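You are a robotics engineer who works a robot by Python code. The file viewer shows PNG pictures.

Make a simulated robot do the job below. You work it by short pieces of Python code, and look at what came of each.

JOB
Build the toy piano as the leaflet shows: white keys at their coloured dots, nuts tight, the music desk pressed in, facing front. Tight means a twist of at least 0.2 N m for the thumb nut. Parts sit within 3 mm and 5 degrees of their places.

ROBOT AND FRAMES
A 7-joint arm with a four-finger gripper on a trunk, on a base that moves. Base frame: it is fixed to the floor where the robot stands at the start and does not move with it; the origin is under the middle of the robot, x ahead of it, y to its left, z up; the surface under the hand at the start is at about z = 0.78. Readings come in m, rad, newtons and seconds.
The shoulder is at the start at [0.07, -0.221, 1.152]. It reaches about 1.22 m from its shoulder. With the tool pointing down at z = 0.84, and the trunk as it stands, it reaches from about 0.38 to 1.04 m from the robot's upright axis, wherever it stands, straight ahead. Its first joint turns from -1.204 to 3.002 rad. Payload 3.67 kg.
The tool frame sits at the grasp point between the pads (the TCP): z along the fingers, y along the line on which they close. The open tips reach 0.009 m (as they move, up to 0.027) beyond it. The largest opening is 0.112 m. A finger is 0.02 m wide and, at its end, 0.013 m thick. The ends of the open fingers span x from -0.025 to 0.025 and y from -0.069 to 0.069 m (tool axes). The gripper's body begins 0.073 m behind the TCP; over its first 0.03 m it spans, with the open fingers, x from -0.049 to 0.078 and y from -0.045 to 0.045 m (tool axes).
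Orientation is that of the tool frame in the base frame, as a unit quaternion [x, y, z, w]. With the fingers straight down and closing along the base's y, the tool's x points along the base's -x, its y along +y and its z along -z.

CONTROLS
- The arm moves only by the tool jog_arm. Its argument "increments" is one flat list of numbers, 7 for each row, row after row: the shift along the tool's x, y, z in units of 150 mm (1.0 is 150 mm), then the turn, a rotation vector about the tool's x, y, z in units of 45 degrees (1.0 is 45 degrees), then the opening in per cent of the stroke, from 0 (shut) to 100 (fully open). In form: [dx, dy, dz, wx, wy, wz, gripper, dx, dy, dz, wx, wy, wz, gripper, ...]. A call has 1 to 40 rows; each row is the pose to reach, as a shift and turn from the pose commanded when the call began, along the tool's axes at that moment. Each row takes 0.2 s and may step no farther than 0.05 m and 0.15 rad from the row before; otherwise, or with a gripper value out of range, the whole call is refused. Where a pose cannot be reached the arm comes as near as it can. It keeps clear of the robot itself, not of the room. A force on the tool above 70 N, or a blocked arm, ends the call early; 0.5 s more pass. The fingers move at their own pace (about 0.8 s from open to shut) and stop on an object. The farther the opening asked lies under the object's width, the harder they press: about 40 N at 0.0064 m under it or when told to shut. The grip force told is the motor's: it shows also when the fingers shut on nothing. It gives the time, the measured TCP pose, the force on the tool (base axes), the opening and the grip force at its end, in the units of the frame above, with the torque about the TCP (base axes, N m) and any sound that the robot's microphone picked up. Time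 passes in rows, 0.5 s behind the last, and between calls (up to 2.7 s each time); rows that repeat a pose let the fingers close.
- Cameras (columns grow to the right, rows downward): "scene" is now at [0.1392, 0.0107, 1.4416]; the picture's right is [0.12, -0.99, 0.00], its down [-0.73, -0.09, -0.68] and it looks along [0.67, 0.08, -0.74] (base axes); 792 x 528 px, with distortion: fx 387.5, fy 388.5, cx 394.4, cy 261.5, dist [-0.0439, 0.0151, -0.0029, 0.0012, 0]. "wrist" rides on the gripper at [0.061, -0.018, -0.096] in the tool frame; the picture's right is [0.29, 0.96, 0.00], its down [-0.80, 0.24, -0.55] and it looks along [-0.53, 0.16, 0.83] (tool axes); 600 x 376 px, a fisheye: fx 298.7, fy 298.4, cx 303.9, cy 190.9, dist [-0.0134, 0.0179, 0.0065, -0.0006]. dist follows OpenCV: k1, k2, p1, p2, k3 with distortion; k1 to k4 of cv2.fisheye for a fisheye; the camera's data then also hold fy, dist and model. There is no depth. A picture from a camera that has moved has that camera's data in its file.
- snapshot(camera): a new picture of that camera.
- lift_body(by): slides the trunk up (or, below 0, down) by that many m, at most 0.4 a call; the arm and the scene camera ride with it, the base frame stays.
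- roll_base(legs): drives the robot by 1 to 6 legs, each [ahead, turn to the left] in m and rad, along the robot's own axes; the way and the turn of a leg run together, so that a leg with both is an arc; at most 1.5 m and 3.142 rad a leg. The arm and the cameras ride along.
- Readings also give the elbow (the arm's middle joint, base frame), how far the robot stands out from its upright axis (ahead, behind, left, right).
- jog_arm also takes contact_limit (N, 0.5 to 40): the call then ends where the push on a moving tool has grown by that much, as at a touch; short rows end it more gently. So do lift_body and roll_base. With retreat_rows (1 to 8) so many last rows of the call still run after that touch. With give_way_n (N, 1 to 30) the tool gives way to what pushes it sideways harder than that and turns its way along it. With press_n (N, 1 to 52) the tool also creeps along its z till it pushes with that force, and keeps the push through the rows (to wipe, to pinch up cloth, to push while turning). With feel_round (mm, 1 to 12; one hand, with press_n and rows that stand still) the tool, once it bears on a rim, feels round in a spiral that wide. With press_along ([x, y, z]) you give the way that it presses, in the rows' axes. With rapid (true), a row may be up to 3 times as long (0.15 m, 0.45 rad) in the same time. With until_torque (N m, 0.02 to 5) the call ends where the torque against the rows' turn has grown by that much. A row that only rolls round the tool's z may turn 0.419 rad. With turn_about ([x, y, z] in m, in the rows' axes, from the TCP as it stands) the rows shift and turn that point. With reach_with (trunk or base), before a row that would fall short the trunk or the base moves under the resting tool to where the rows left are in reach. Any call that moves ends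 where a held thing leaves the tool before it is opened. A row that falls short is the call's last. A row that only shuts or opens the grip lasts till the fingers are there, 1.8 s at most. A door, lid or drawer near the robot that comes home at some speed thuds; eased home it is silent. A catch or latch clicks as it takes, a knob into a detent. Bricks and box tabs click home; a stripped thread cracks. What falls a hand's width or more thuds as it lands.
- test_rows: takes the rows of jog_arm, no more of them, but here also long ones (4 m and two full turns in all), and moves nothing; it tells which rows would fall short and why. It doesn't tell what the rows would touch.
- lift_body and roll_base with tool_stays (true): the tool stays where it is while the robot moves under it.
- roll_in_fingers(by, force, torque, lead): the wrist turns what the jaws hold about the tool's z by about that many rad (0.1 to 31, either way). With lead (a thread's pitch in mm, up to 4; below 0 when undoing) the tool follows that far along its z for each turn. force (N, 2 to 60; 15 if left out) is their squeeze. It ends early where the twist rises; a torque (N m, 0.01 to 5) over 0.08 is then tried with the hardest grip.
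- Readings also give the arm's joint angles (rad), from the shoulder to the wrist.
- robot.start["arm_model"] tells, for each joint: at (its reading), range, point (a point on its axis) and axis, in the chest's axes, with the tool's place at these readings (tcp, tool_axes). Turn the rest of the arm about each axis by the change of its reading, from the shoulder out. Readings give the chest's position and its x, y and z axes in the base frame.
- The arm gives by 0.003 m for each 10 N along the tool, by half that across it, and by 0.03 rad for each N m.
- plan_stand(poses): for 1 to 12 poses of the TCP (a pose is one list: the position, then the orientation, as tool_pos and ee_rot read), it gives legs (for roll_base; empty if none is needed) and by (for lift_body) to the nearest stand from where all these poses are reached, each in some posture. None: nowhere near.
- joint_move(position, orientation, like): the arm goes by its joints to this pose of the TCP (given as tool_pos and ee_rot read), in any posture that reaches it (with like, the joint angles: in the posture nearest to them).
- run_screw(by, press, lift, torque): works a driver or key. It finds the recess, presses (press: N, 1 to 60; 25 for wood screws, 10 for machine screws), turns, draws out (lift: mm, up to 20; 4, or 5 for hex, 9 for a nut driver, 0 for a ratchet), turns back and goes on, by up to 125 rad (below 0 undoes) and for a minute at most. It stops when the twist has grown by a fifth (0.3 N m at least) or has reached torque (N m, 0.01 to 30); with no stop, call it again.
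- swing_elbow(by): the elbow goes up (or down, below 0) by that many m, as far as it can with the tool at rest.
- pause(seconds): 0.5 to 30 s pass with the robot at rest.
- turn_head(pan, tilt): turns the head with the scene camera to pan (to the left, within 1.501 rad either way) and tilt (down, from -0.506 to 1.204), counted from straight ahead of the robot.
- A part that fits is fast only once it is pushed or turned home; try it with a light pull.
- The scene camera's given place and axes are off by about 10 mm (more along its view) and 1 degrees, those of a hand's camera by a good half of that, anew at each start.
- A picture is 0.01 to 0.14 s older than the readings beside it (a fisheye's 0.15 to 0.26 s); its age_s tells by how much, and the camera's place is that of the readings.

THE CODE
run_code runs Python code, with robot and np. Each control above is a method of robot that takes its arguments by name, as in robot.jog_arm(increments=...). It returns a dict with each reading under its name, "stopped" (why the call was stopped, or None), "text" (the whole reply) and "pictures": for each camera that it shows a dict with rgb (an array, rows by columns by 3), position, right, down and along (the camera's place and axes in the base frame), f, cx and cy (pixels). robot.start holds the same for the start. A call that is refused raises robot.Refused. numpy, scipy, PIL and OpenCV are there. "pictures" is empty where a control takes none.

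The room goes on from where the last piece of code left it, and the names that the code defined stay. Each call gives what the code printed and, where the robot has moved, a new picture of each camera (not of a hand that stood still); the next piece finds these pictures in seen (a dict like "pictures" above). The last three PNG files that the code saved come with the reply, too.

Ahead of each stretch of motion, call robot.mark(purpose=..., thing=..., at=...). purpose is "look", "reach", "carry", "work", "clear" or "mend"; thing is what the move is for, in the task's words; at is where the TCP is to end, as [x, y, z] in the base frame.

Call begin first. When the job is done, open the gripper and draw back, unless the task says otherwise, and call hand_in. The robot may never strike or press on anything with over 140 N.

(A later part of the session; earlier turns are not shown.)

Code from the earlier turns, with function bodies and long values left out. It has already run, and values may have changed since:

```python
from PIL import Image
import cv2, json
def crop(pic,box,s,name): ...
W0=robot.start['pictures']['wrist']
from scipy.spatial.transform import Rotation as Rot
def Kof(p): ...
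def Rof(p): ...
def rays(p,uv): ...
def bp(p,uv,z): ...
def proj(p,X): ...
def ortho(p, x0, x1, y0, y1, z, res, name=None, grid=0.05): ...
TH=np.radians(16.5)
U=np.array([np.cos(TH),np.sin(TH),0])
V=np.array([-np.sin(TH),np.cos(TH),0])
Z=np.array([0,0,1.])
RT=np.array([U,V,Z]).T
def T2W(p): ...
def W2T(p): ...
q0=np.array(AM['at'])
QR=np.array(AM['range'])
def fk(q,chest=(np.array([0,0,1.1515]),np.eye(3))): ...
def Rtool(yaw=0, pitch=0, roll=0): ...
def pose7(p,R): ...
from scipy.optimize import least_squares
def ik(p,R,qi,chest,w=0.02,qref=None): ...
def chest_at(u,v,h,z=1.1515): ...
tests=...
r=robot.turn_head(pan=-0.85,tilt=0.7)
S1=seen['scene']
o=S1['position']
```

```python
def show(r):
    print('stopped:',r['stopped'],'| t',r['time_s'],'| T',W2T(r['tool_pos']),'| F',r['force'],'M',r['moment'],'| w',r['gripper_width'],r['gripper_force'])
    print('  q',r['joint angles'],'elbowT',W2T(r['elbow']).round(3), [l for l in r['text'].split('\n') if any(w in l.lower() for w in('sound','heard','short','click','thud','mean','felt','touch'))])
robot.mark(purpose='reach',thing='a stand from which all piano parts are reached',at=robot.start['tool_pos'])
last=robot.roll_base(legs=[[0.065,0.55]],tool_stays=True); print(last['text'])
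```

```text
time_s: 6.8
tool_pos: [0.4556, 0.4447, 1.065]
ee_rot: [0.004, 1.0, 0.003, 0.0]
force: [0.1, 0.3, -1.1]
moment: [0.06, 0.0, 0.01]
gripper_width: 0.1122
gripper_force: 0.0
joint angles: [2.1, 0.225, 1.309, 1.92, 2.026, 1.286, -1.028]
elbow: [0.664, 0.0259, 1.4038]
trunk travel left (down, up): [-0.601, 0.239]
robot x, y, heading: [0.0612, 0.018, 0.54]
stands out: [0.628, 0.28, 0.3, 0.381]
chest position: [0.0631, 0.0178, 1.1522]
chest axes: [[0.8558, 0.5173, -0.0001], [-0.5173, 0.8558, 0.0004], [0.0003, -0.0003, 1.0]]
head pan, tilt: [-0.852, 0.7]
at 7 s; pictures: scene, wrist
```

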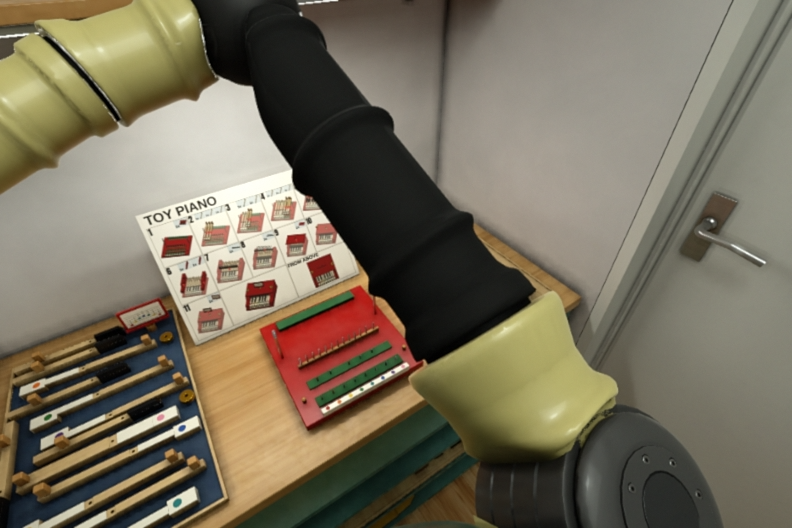

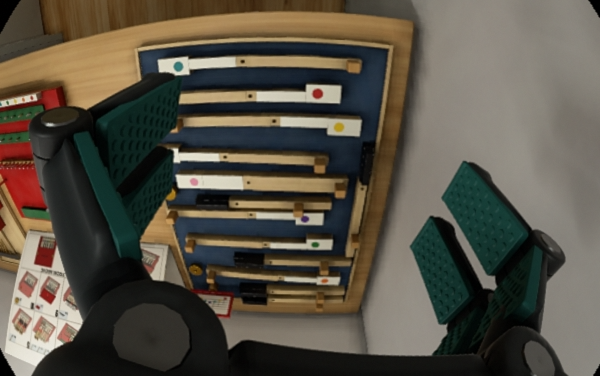

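```python
from scipy.ndimage import gaussian_filter1d
PICS=[]   # all wrist pictures after the base move
def Rq(r): return Rot.from_quat(r['ee_rot']).as_matrix()
BASE=np.array([[-1,0,0],[0,1,0],[0,0,-1.]])
def eul(R,yaw_near=0):
    M=RT.T@R@BASE   # = Rz(yaw) * BASE*Ry(-p)*Rx(r)*BASE = Rz(yaw)Ry(-p)Rx(-r)
    a=np.degrees(Rot.from_matrix(M).as_euler('ZYX')); y=a[0]+360*np.round((yaw_near-a[0])/360)
    return np.array([y,-a[1],-a[2]])
print(eul(Rtool(20,30,10)))
st={'yaw':-16.5,'grip':100.}
# nominal camera mount from readings
def mount(r,p):
    R=Rq(r); return R.T@(p['position']-np.array(r['tool_pos'])),R.T@Rof(p)
m0=mount(robot.start,W0); m1=mount(last,seen['wrist']); print(m0,m1)
MT=(m0[0]+m1[0])/2; MR=Rot.from_matrix([m0[1],m1[1]]).mean().as_matrix()
def cur():
    e=eul(Rq(last),st['yaw']); return np.r_[W2T(last['tool_pos']),e,st['grip']]
def plan(wps,v=0.2,w=35.,smooth=0.25,start=None):
    # wps: rows of [u,v,z,yaw,pitch,roll,grip,(speed)] in table frame
    P=[cur() if start is None else np.array(start,float)]; Tt=[0.]
    for x in wps:
        x=list(x); sp=x[7] if len(x)>7 else v
        x=np.array([P[-1][i] if x[i] is None else x[i] for i in range(7)],float)
        a=np.degrees(Rot.from_matrix(Rtool(*P[-1][3:6]).T@Rtool(*x[3:6])).magnitude()); a=max(a,abs(x[3]-P[-1][3]))
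        Tt.append(Tt[-1]+max(np.linalg.norm(x[:3]-P[-1][:3])/sp,a/w,0.05)); P.append(x)
    P=np.array(P); dt=0.01; pad=smooth
    t=np.arange(-pad,Tt[-1]+pad+dt,dt); D=np.stack([np.interp(t,Tt,P[:,i]) for i in range(7)],1)
    k=int(pad/dt)
    if k>0:
        ker=np.hanning(2*k+1); ker/=ker.sum()
        D=np.stack([np.convolve(np.r_[[D[0,i]]*k,D[:,i],[D[-1,i]]*k],ker,'valid') for i in range(7)],1)
    t0=t[0]+0.4*pad; t1=t[-1]-0.4*pad
    n=max(1,int(np.ceil((t1-t0)/0.2))); ts=np.linspace(t0,t1,n+1)[1:]
    out=np.stack([np.interp(ts,t,D[:,i]) for i in range(7)],1); out[-1]=P[-1]
    return out
def rows_of(path,ref=None):
    p0,R0=(np.array(last['tool_pos']),Rq(last)) if ref is None else ref
    out=[]; prev=np.zeros(3)
    for x in path:
        d=R0.T@(T2W(x[:3])-p0); rv=Rot.from_matrix(R0.T@Rtool(*x[3:6])).as_rotvec()
        n=np.linalg.norm(rv)
        if n>2 and np.linalg.norm(rv-prev)>2: rv=rv*(n-2*np.pi)/n
        prev=rv
        out+=list(d/0.15)+list(rv/(np.pi/4))+[float(np.clip(x[6],0,100))]
    return [float(a) for a in out]
def keep(r,tag=''):
    if 'wrist' in r['pictures']:
        p=dict(r['pictures']['wrist']); p['tag']=tag; p['tcp']=np.array(r['tool_pos']); p['Rt']=Rq(r); p['q']=r['joint angles']; p['w']=r['gripper_width']; p['F']=r['force']; PICS.append(p); return p
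def run(path,tag='',**kw):
    global last
    last=robot.jog_arm(increments=rows_of(path),**kw)
    st['yaw']=eul(Rq(last),path[-1][3] if not last['stopped'] else st['yaw'])[0]; st['grip']=path[-1][6]
    keep(last,tag); show(last); return last
def go(wps,purpose=None,thing=None,tag='',v=0.2,w=35.,smooth=0.25,**kw):
    path=plan(wps,v,w,smooth)
    if purpose: robot.mark(purpose=purpose,thing=thing,at=[float(a) for a in T2W(path[-1][:3])])
    assert len(path)<=40,len(path)
    return run(path,tag,**kw)
def test(wps,**k):
    path=plan(wps,**k); r=robot.test_rows(increments=rows_of(path)); print(len(path),'rows:',r['text']); return path
def lookat(cam,tgt,yaw0=0):
    dd=T2W(np.array(tgt)-np.array(cam)); dd/=np.linalg.norm(dd)
    s=least_squares(lambda a:Rtool(a[0],a[1])@MR[:,2]-dd,[yaw0,20]).x
    return list(np.array(cam)-W2T(Rtool(*s)@MT))+list(s)+[0]
p=dict(seen['wrist']); p.update(tag='after base',tcp=np.array(last['tool_pos']),Rt=Rq(last),q=last['joint angles'],w=last['gripper_width']); PICS.append(p); S2=seen['scene']
LA=lookat([0.72,-0.08,1.02],[0.94,-0.085,0.905]); LB=lookat([0.72,-0.25,1.02],[0.94,-0.27,0.905]); print(np.array(LA),np.array(LB))
pa=test([LA+[100]])
```

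```text
[20. 30. 10.]
(array([ 0.0623, -0.0176, -0.0963]), array([[ 0.2892, -0.7967, -0.5307],
       [ 0.9573,  0.2414,  0.1592],
       [ 0.0013, -0.5541,  0.8325]])) (array([ 0.0615, -0.0164, -0.096 ]), array([[ 0.2874, -0.7988, -0.5285],
       [ 0.9578,  0.2401,  0.158 ],
       [ 0.0007, -0.5517,  0.8341]]))
[  0.8226  -0.0837   0.9669 -11.6112  29.5849   0.    ] [  0.8222  -0.2607   0.9671 -15.4951  29.677    0.    ]
14 rows: every row is in reach
at 7 s; pictures: scene, wrist
```

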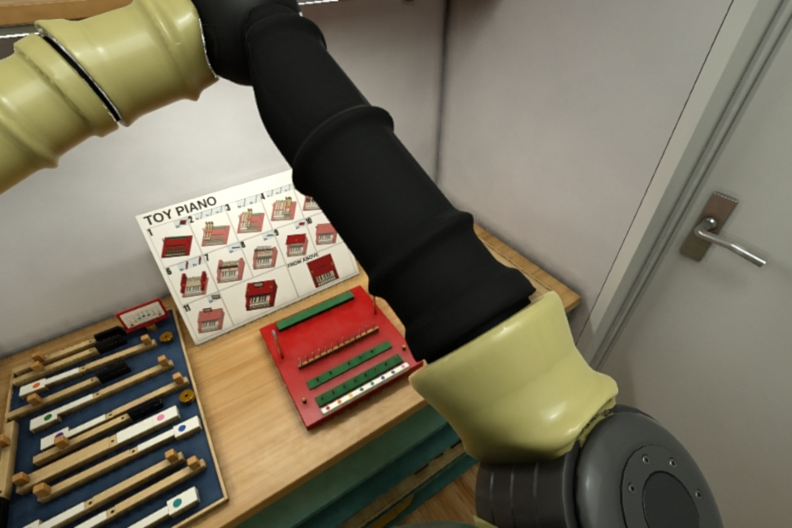

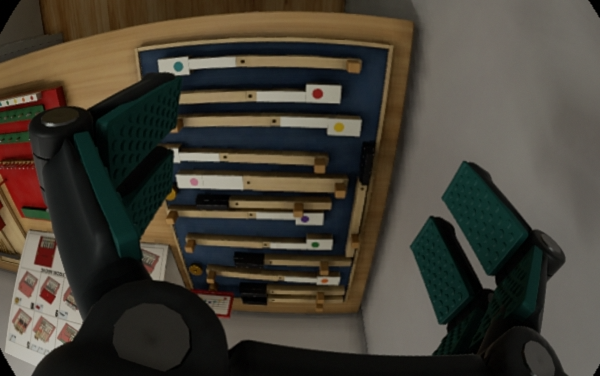

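```python
def toolcam(p):  # tool pose from the camera data of a picture
    R=Rof(p)@MR.T; return p['position']-R@MT,R
CMD=toolcam(PICS[-1])
def cur():
    e=eul(CMD[1],st['yaw']); return np.r_[W2T(CMD[0]),e,st['grip']]
def run(path,tag='',**kw):
    global last,CMD
    last=robot.jog_arm(increments=rows_of(path,CMD),**kw)
    p=keep(last,tag); show(last)
    free=not(last['stopped'] or any(k in kw for k in('press_n','give_way_n')))
    if free: CMD=(T2W(path[-1][:3]),Rtool(*path[-1][3:6])); st['yaw']=path[-1][3]
    else: CMD=toolcam(p) if p else (np.array(last['tool_pos']),Rq(last)); st['yaw']=eul(CMD[1],st['yaw'])[0]; print(last['text'])
    st['grip']=path[-1][6]
    if p:
        p['cmd']=CMD if free else None
        a,b=toolcam(p); print('  #',len(PICS)-1,'cam-derived T',W2T(a),eul(b,st['yaw']).round(2),'| minus cmd mm',(W2T(a-CMD[0])*1e3).round(1),'read-cmd',(W2T(np.array(last['tool_pos'])-CMD[0])*1e3).round(1))
    return last
go([LA+[100]],'look','leaflet',tag='leafA');
def up(p,s=2.5,name='a.png',box=None):
    im=Image.fromarray(p['rgb']); 
    if box: im=im.crop(box)
    im.resize((int(im.width*s),int(im.height*s)),Image.LANCZOS).rotate(180).save(name)
up(PICS[-1])
```

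```text
stopped: None | t 10.8 | T [ 0.8214 -0.083   0.9672] | F [0.2, -0.6, -1.0] M [0.0, 0.0, -0.05] | w 0.1122 0.1
  q [2.183, 0.867, 0.843, 2.145, 1.23, 1.222, -1.384] elbowT [ 0.581 -0.489  1.339] []
at 11 s; pictures: scene, wrist, a.png
```

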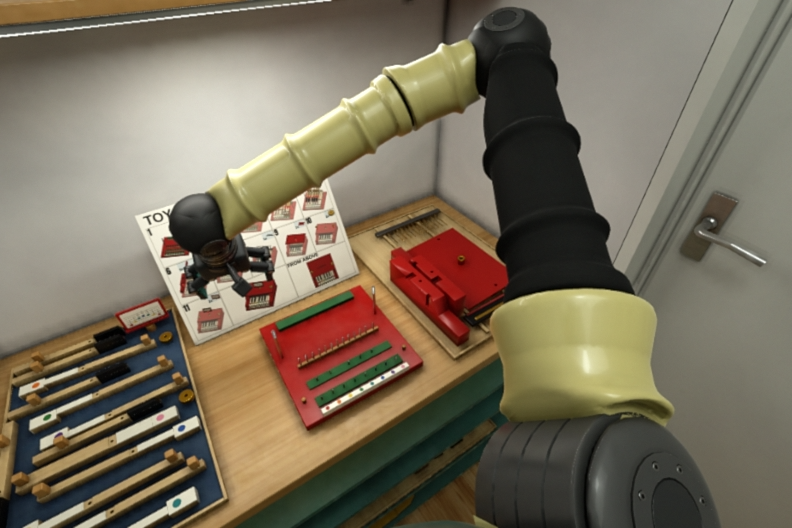

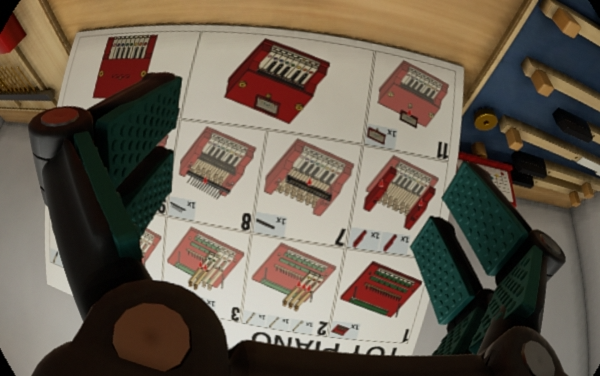

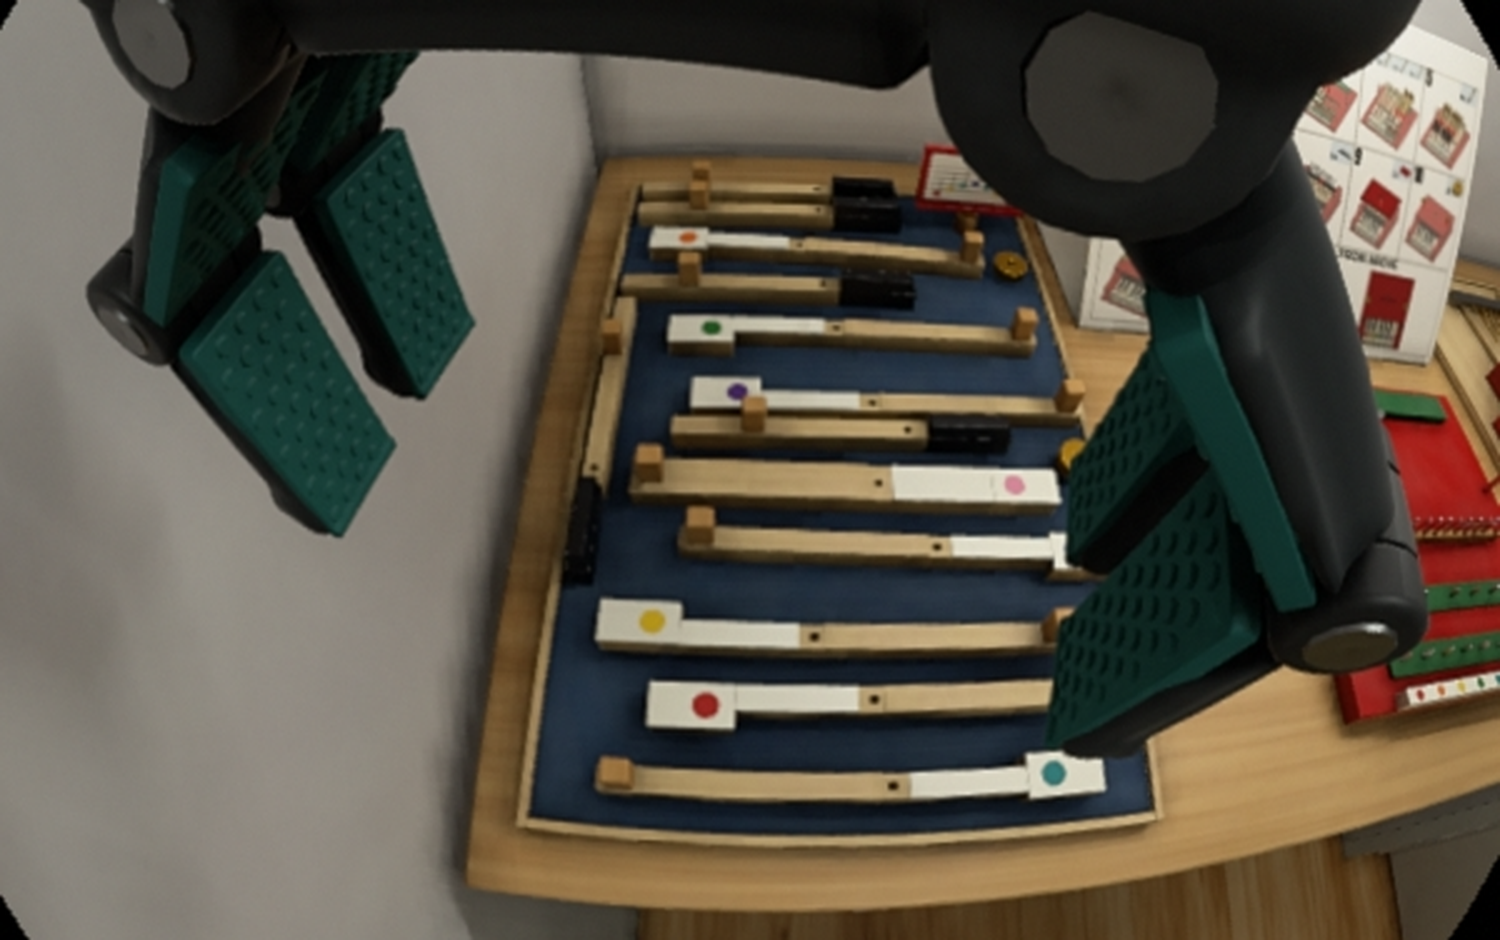

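```python
def snap(cam='wrist',n=4):
    ps=[robot.snapshot(camera=cam)['pictures'][cam] for i in range(n)]
    p=dict(ps[-1]); A=np.array([q['rgb'] for q in ps],float); p['sd']=A.std(0).mean(); p['rgb']=np.clip(A.mean(0)+0.5,0,255).astype(np.uint8)
    p['possd']=np.array([q['position'] for q in ps]).std(0)
    return p
def keep(r,tag=''):
    p=snap(); p['tag']=tag; p['tcp']=np.array(r['tool_pos']); p['Rt']=Rq(r); p['q']=r['joint angles']; p['w']=r['gripper_width']; p['F']=r['force']; PICS.append(p); return p
p=keep(last,'leafA'); p['cmd']=CMD; print(p['sd'],p['possd'],mount(last,p))
a,b=toolcam(p); print(W2T(a),eul(b),W2T(CMD[0]),eul(CMD[1]))
def view(p,tgt,fov,name=None,size=(1200,900),upv=None):
    # virtual pinhole view toward a table-frame point (or a pixel)
    a=(T2W(tgt)-p['position']) if len(tgt)==3 else rays(p,[tgt])[0]
    a=a/np.linalg.norm(a); upv=Z if upv is None else upv
    r=np.cross(a,upv); r/=np.linalg.norm(r); d=np.cross(a,r); f=size[0]/2/np.tan(np.radians(fov/2))
    X,Y=np.meshgrid(np.arange(size[0])-size[0]/2,np.arange(size[1])-size[1]/2)
    P=p['position']+a+X[...,None]/f*r+Y[...,None]/f*d
    uv=proj(p,P.reshape(-1,3)).astype(np.float32).reshape(size[1],size[0],2)
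    im=cv2.remap(p['rgb'],uv[...,0],uv[...,1],cv2.INTER_LANCZOS4)
    if name: Image.fromarray(im).save(name)
    return im
def boost(im,g=0.75): return (255*(im/255.)**g).astype(np.uint8)
Image.fromarray(boost(view(p,(300,180),60,size=(1500,1500)))).save('a.png')
S3=snap('scene'); crop(S3,(350,190,520,370),6,'b.png')
```

```text
1.591597849959253 [0. 0. 0.] (array([ 0.0615, -0.0164, -0.0969]), array([[ 0.2878, -0.7996, -0.5271],
       [ 0.9577,  0.2399,  0.159 ],
       [-0.0007, -0.5505,  0.8348]]))
[ 0.8213 -0.0824  0.9677] [-11.6768  29.506   -0.0779] [ 0.8226 -0.0837  0.9669] [-11.6112  29.5849   0.    ]
at 11 s; pictures: a.png, b.png
```

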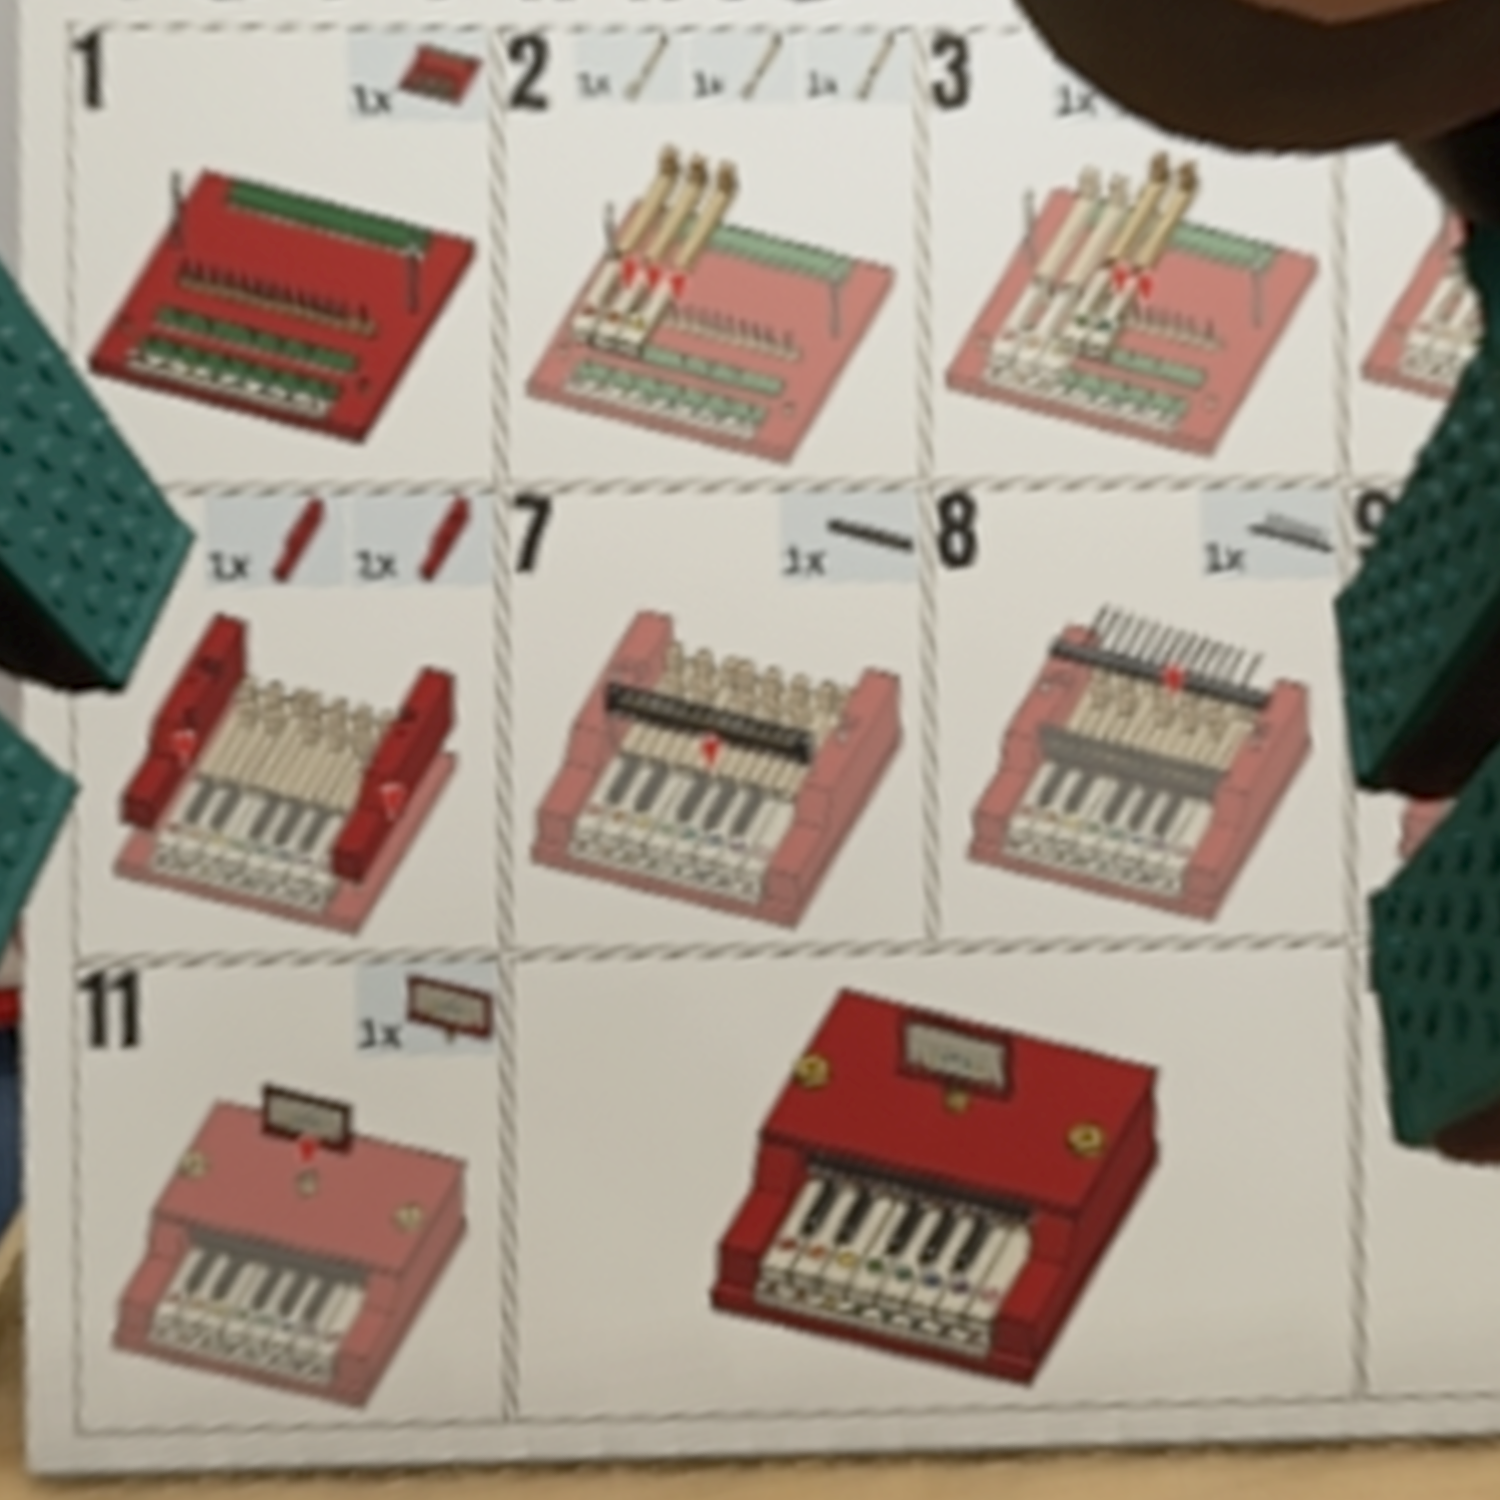

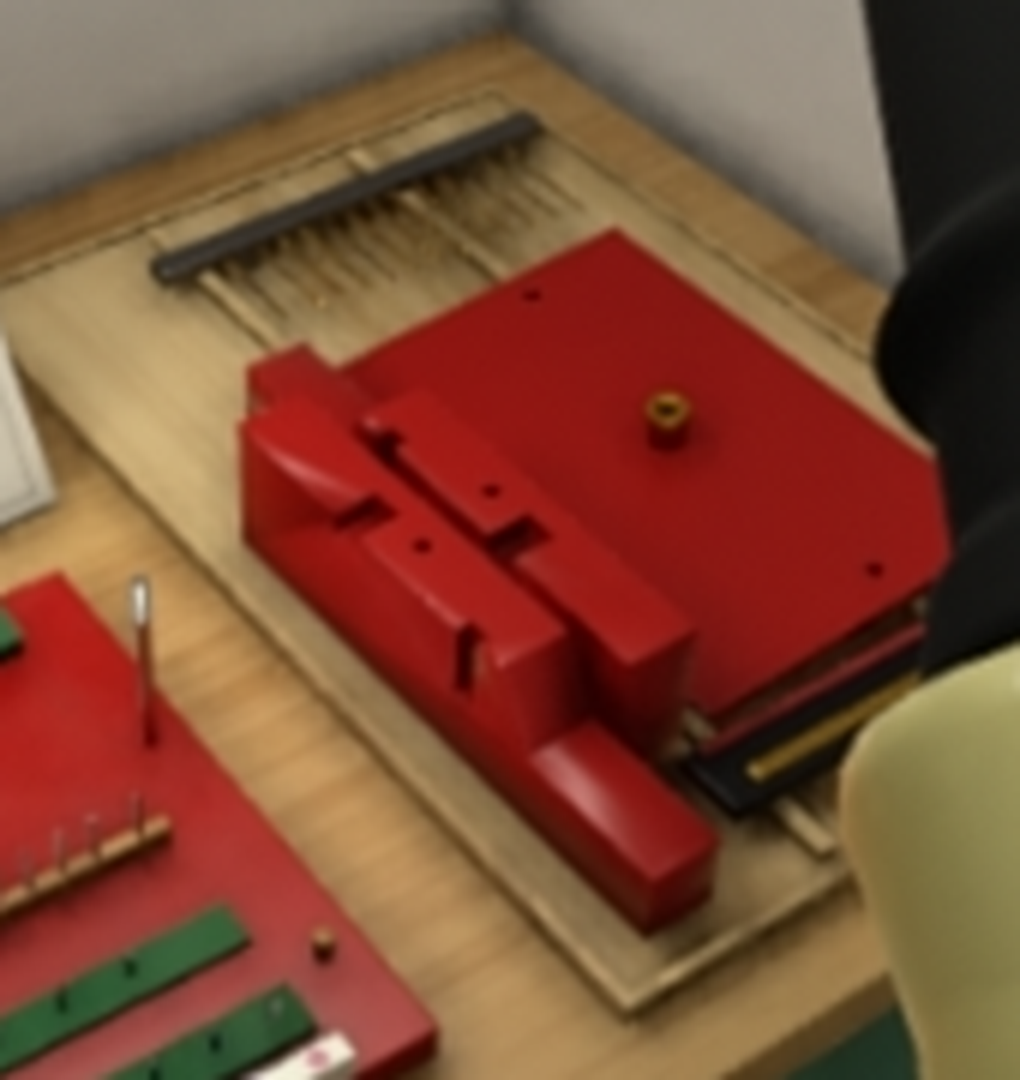

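```python
LC=lookat([0.655,-0.135,0.975],[0.64,-0.225,0.80],-80); print(np.array(LC))
go([[0.74,-0.14,0.95,-45,12,0,100],LC+[100]],'look','pins of the piano base',tag='baseA');
up(PICS[-1])
```

```text
[   0.6447   -0.1876    0.8726 -119.5266   -6.3467    0.    ]
stopped: None | t 15.0 | T [ 0.6447 -0.1872  0.8724] | F [0.2, 0.4, -0.4] M [0.0, -0.01, 0.0] | w 0.1122 0.1
  q [2.171, 1.295, 0.759, 2.365, 1.496, 1.196, 0.223] elbowT [ 0.46  -0.634  1.227] []
  # 2 cam-derived T [ 0.6422 -0.1856  0.8731] [-119.83   -6.07    0.11] | minus cmd mm [-2.6  2.1  0.5] read-cmd [-0.1  0.4 -0.2]
at 15 s; pictures: scene, wrist, a.png
```

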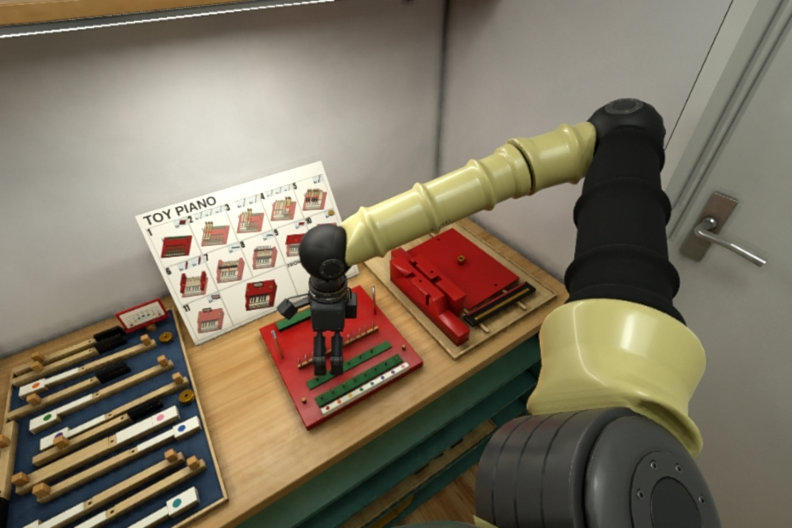

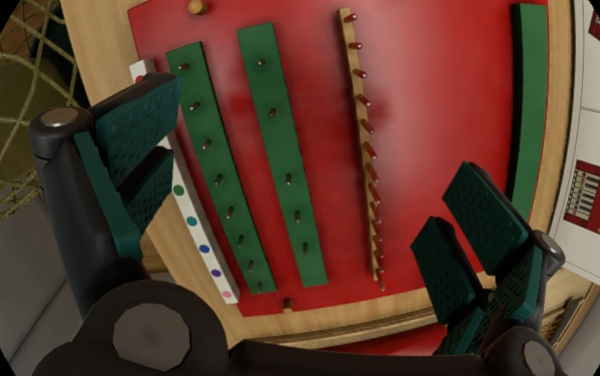

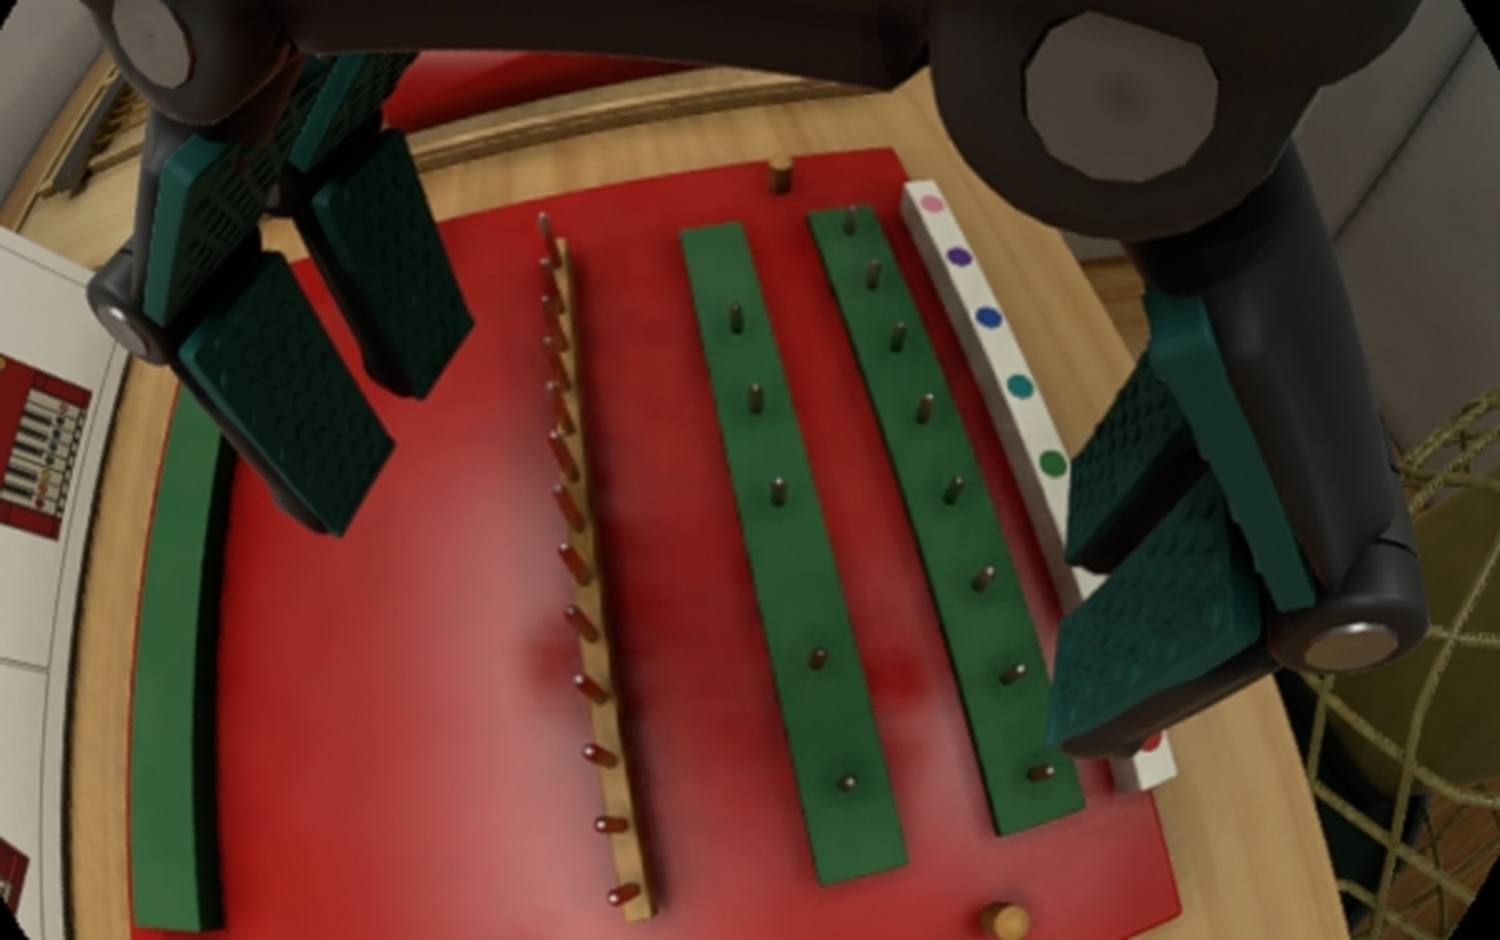

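```python
def orthoT(p,u0,u1,v0,v1,z,res,name=None,grid=0.02,g=0.8,marks=None):
    us=u1-np.arange(int(round((u1-u0)/res)))*res; vs=v1-np.arange(int(round((v1-v0)/res)))*res
    X,Y=np.meshgrid(us,vs,indexing='ij'); P=T2W(np.stack([X,Y,np.full_like(X,z)],-1).reshape(-1,3))
    uv=proj(p,P).astype(np.float32).reshape(len(us),len(vs),2)
    im=np.ascontiguousarray(boost(cv2.remap(p['rgb'],uv[...,0],uv[...,1],cv2.INTER_CUBIC),g))
    if grid:
        gu=np.arange(np.ceil(u0/grid)*grid,u1,grid); gv=np.arange(np.ceil(v0/grid)*grid,v1,grid)
        for x in gu:
            r=int(round((u1-x)/res)); cv2.putText(im,'%.3f'%x,(2,r+4),0,0.4,(0,255,255),1)
            for y in gv: cv2.drawMarker(im,(int(round((v1-y)/res)),r),(0,255,255),cv2.MARKER_CROSS,5,1)
        for y in gv: cv2.putText(im,'%.3f'%y,(int(round((v1-y)/res))-18,12),0,0.4,(0,255,255),1)
    if marks is not None:
        for m in marks: cv2.drawMarker(im,(int(round((v1-m[1])/res)),int(round((u1-m[0])/res))),(255,0,255),cv2.MARKER_TILTED_CROSS,9,1)
    if name: Image.fromarray(im).save(name)
    return im
orthoT(PICS[0],0.48,1.08,0.0,0.44,0.80,0.0005,'a.png',0.05)
orthoT(S3,0.48,1.08,-0.8,0.44,0.80,0.0008,'b.png',0.05)
orthoT(PICS[2],0.53,0.84,-0.37,-0.08,0.80,0.00025,'c.png',0.02)
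for p in PICS: print(W2T(p['position']))
```

```text
[0.4994 0.2987 1.1609]
[ 0.7188 -0.0787  1.0209]
[ 0.6531 -0.1327  0.9753]
at 15 s; pictures: a.png, b.png, c.png
```

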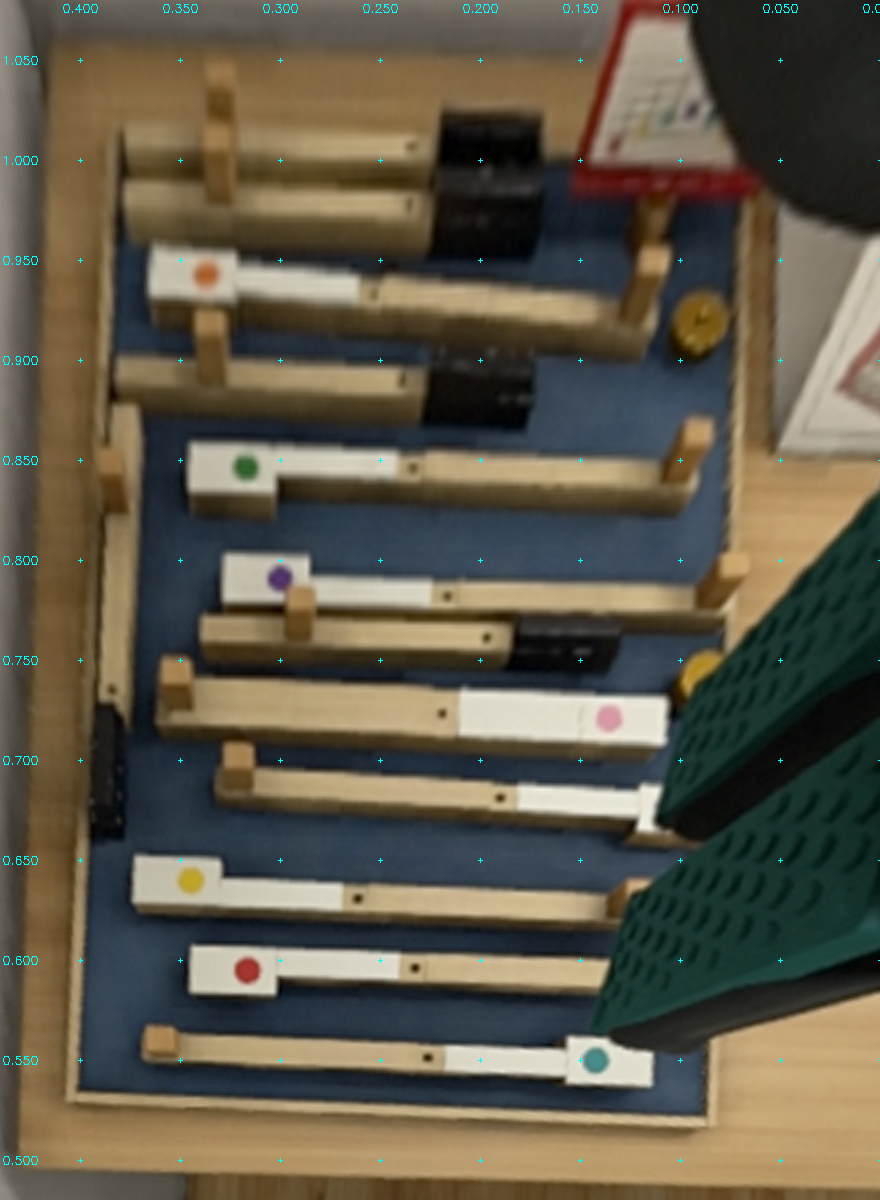

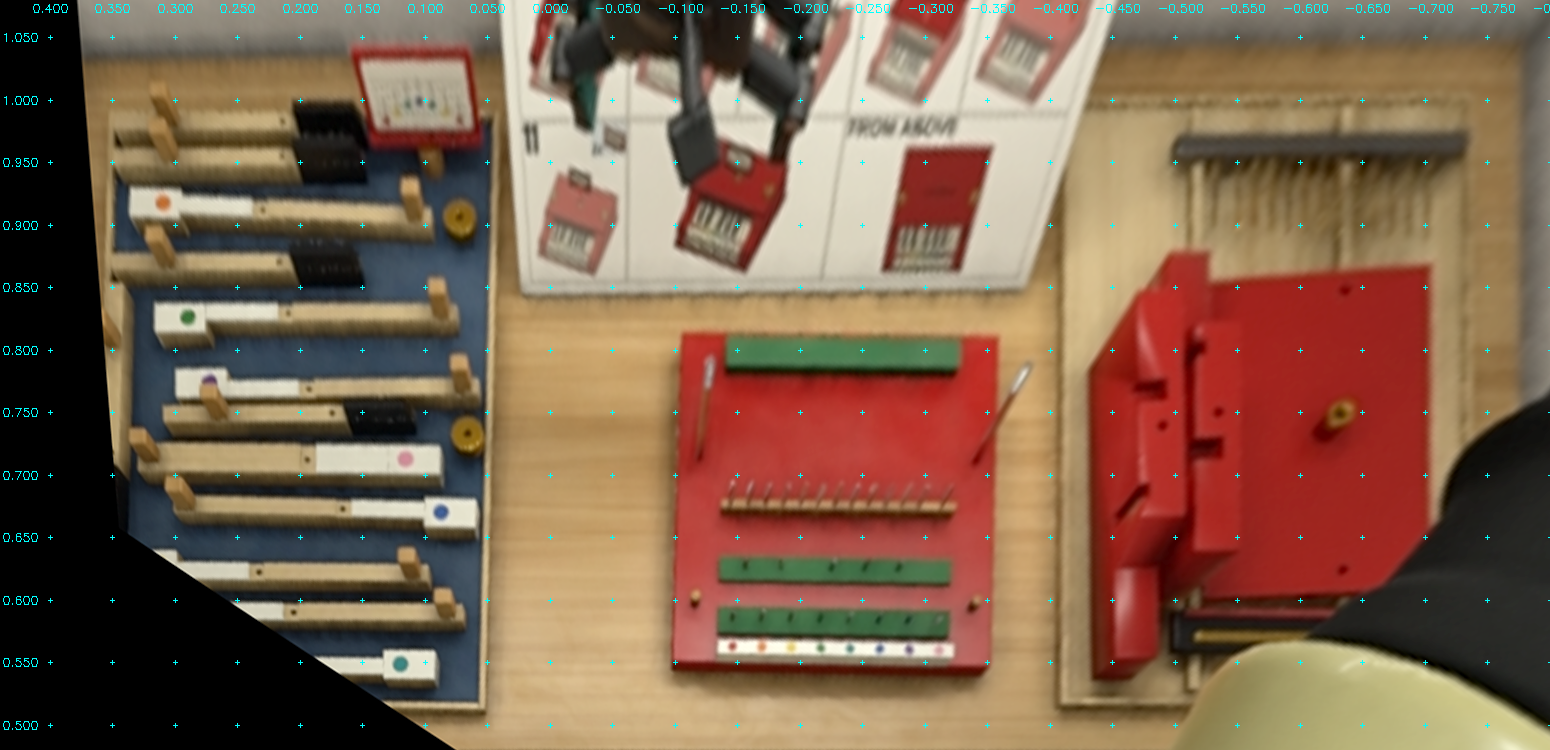

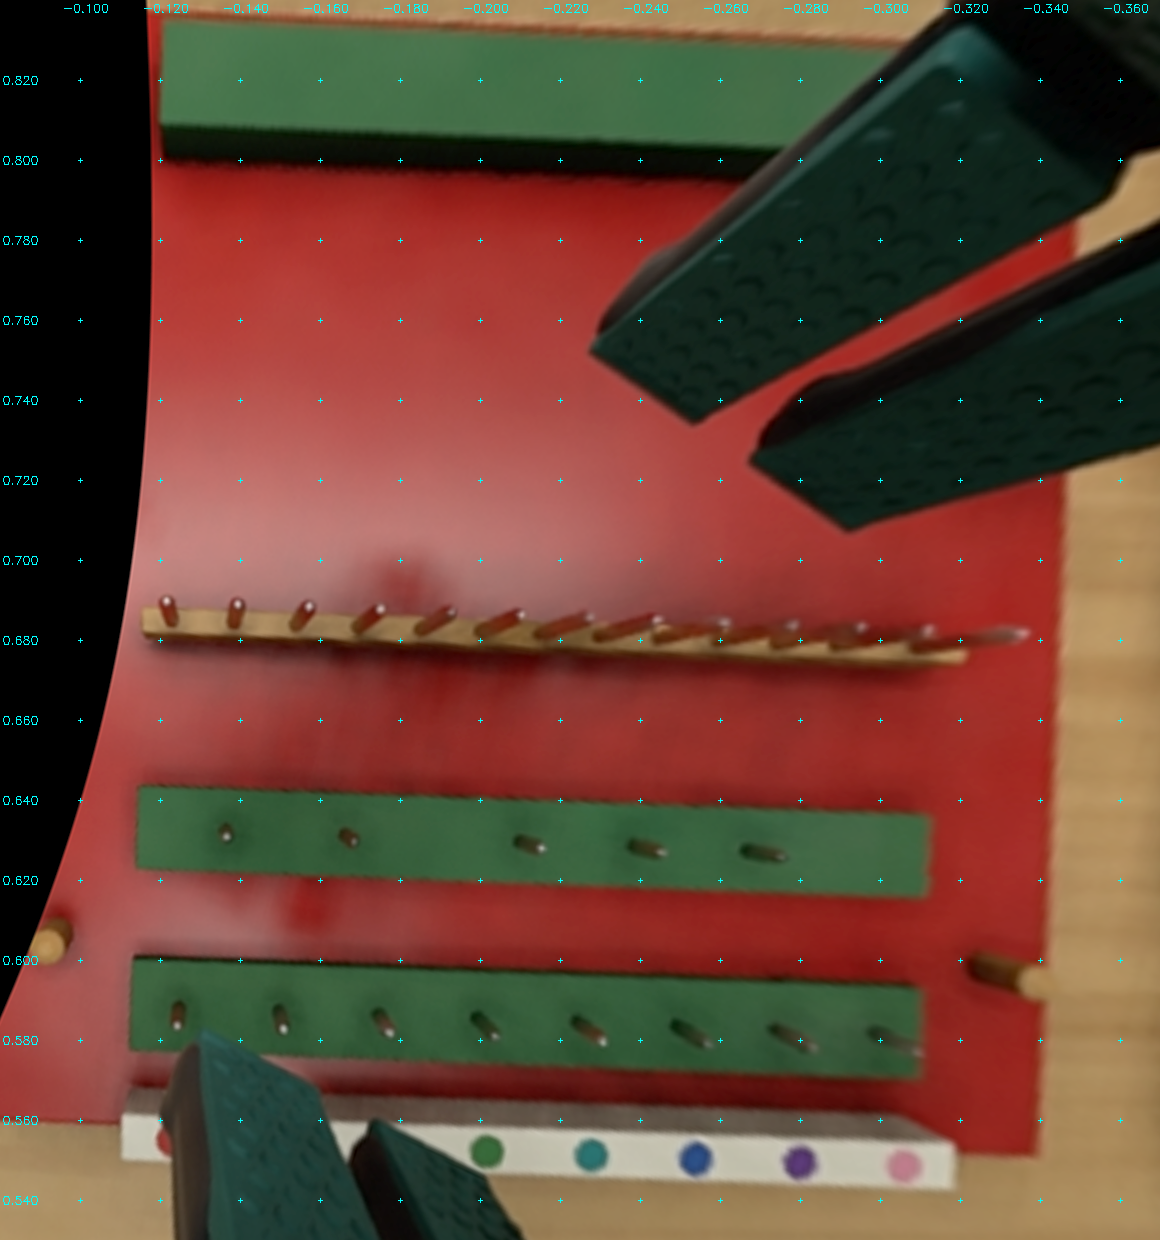

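```python
go([[0.615,-0.13,0.945,-112,-3,0,100],[0.60,0.215,0.925,-92,0,0,100]],'reach','red white key',tag='red hover');
up(PICS[-1])
```

```text
stopped: None | t 18.8 | T [0.6001 0.2143 0.926 ] | F [0.3, 0.3, 0.0] M [0.01, -0.01, 0.01] | w 0.1122 0.0
  q [1.988, 0.344, 1.121, 2.053, 1.805, 1.134, 0.29] elbowT [ 0.675 -0.219  1.342] []
  # 3 cam-derived T [0.5976 0.215  0.926 ] [-92.14  -0.09  -0.08] | minus cmd mm [-2.4 -0.   1. ] read-cmd [ 0.1 -0.7  1. ]
at 19 s; pictures: scene, wrist, a.png
```

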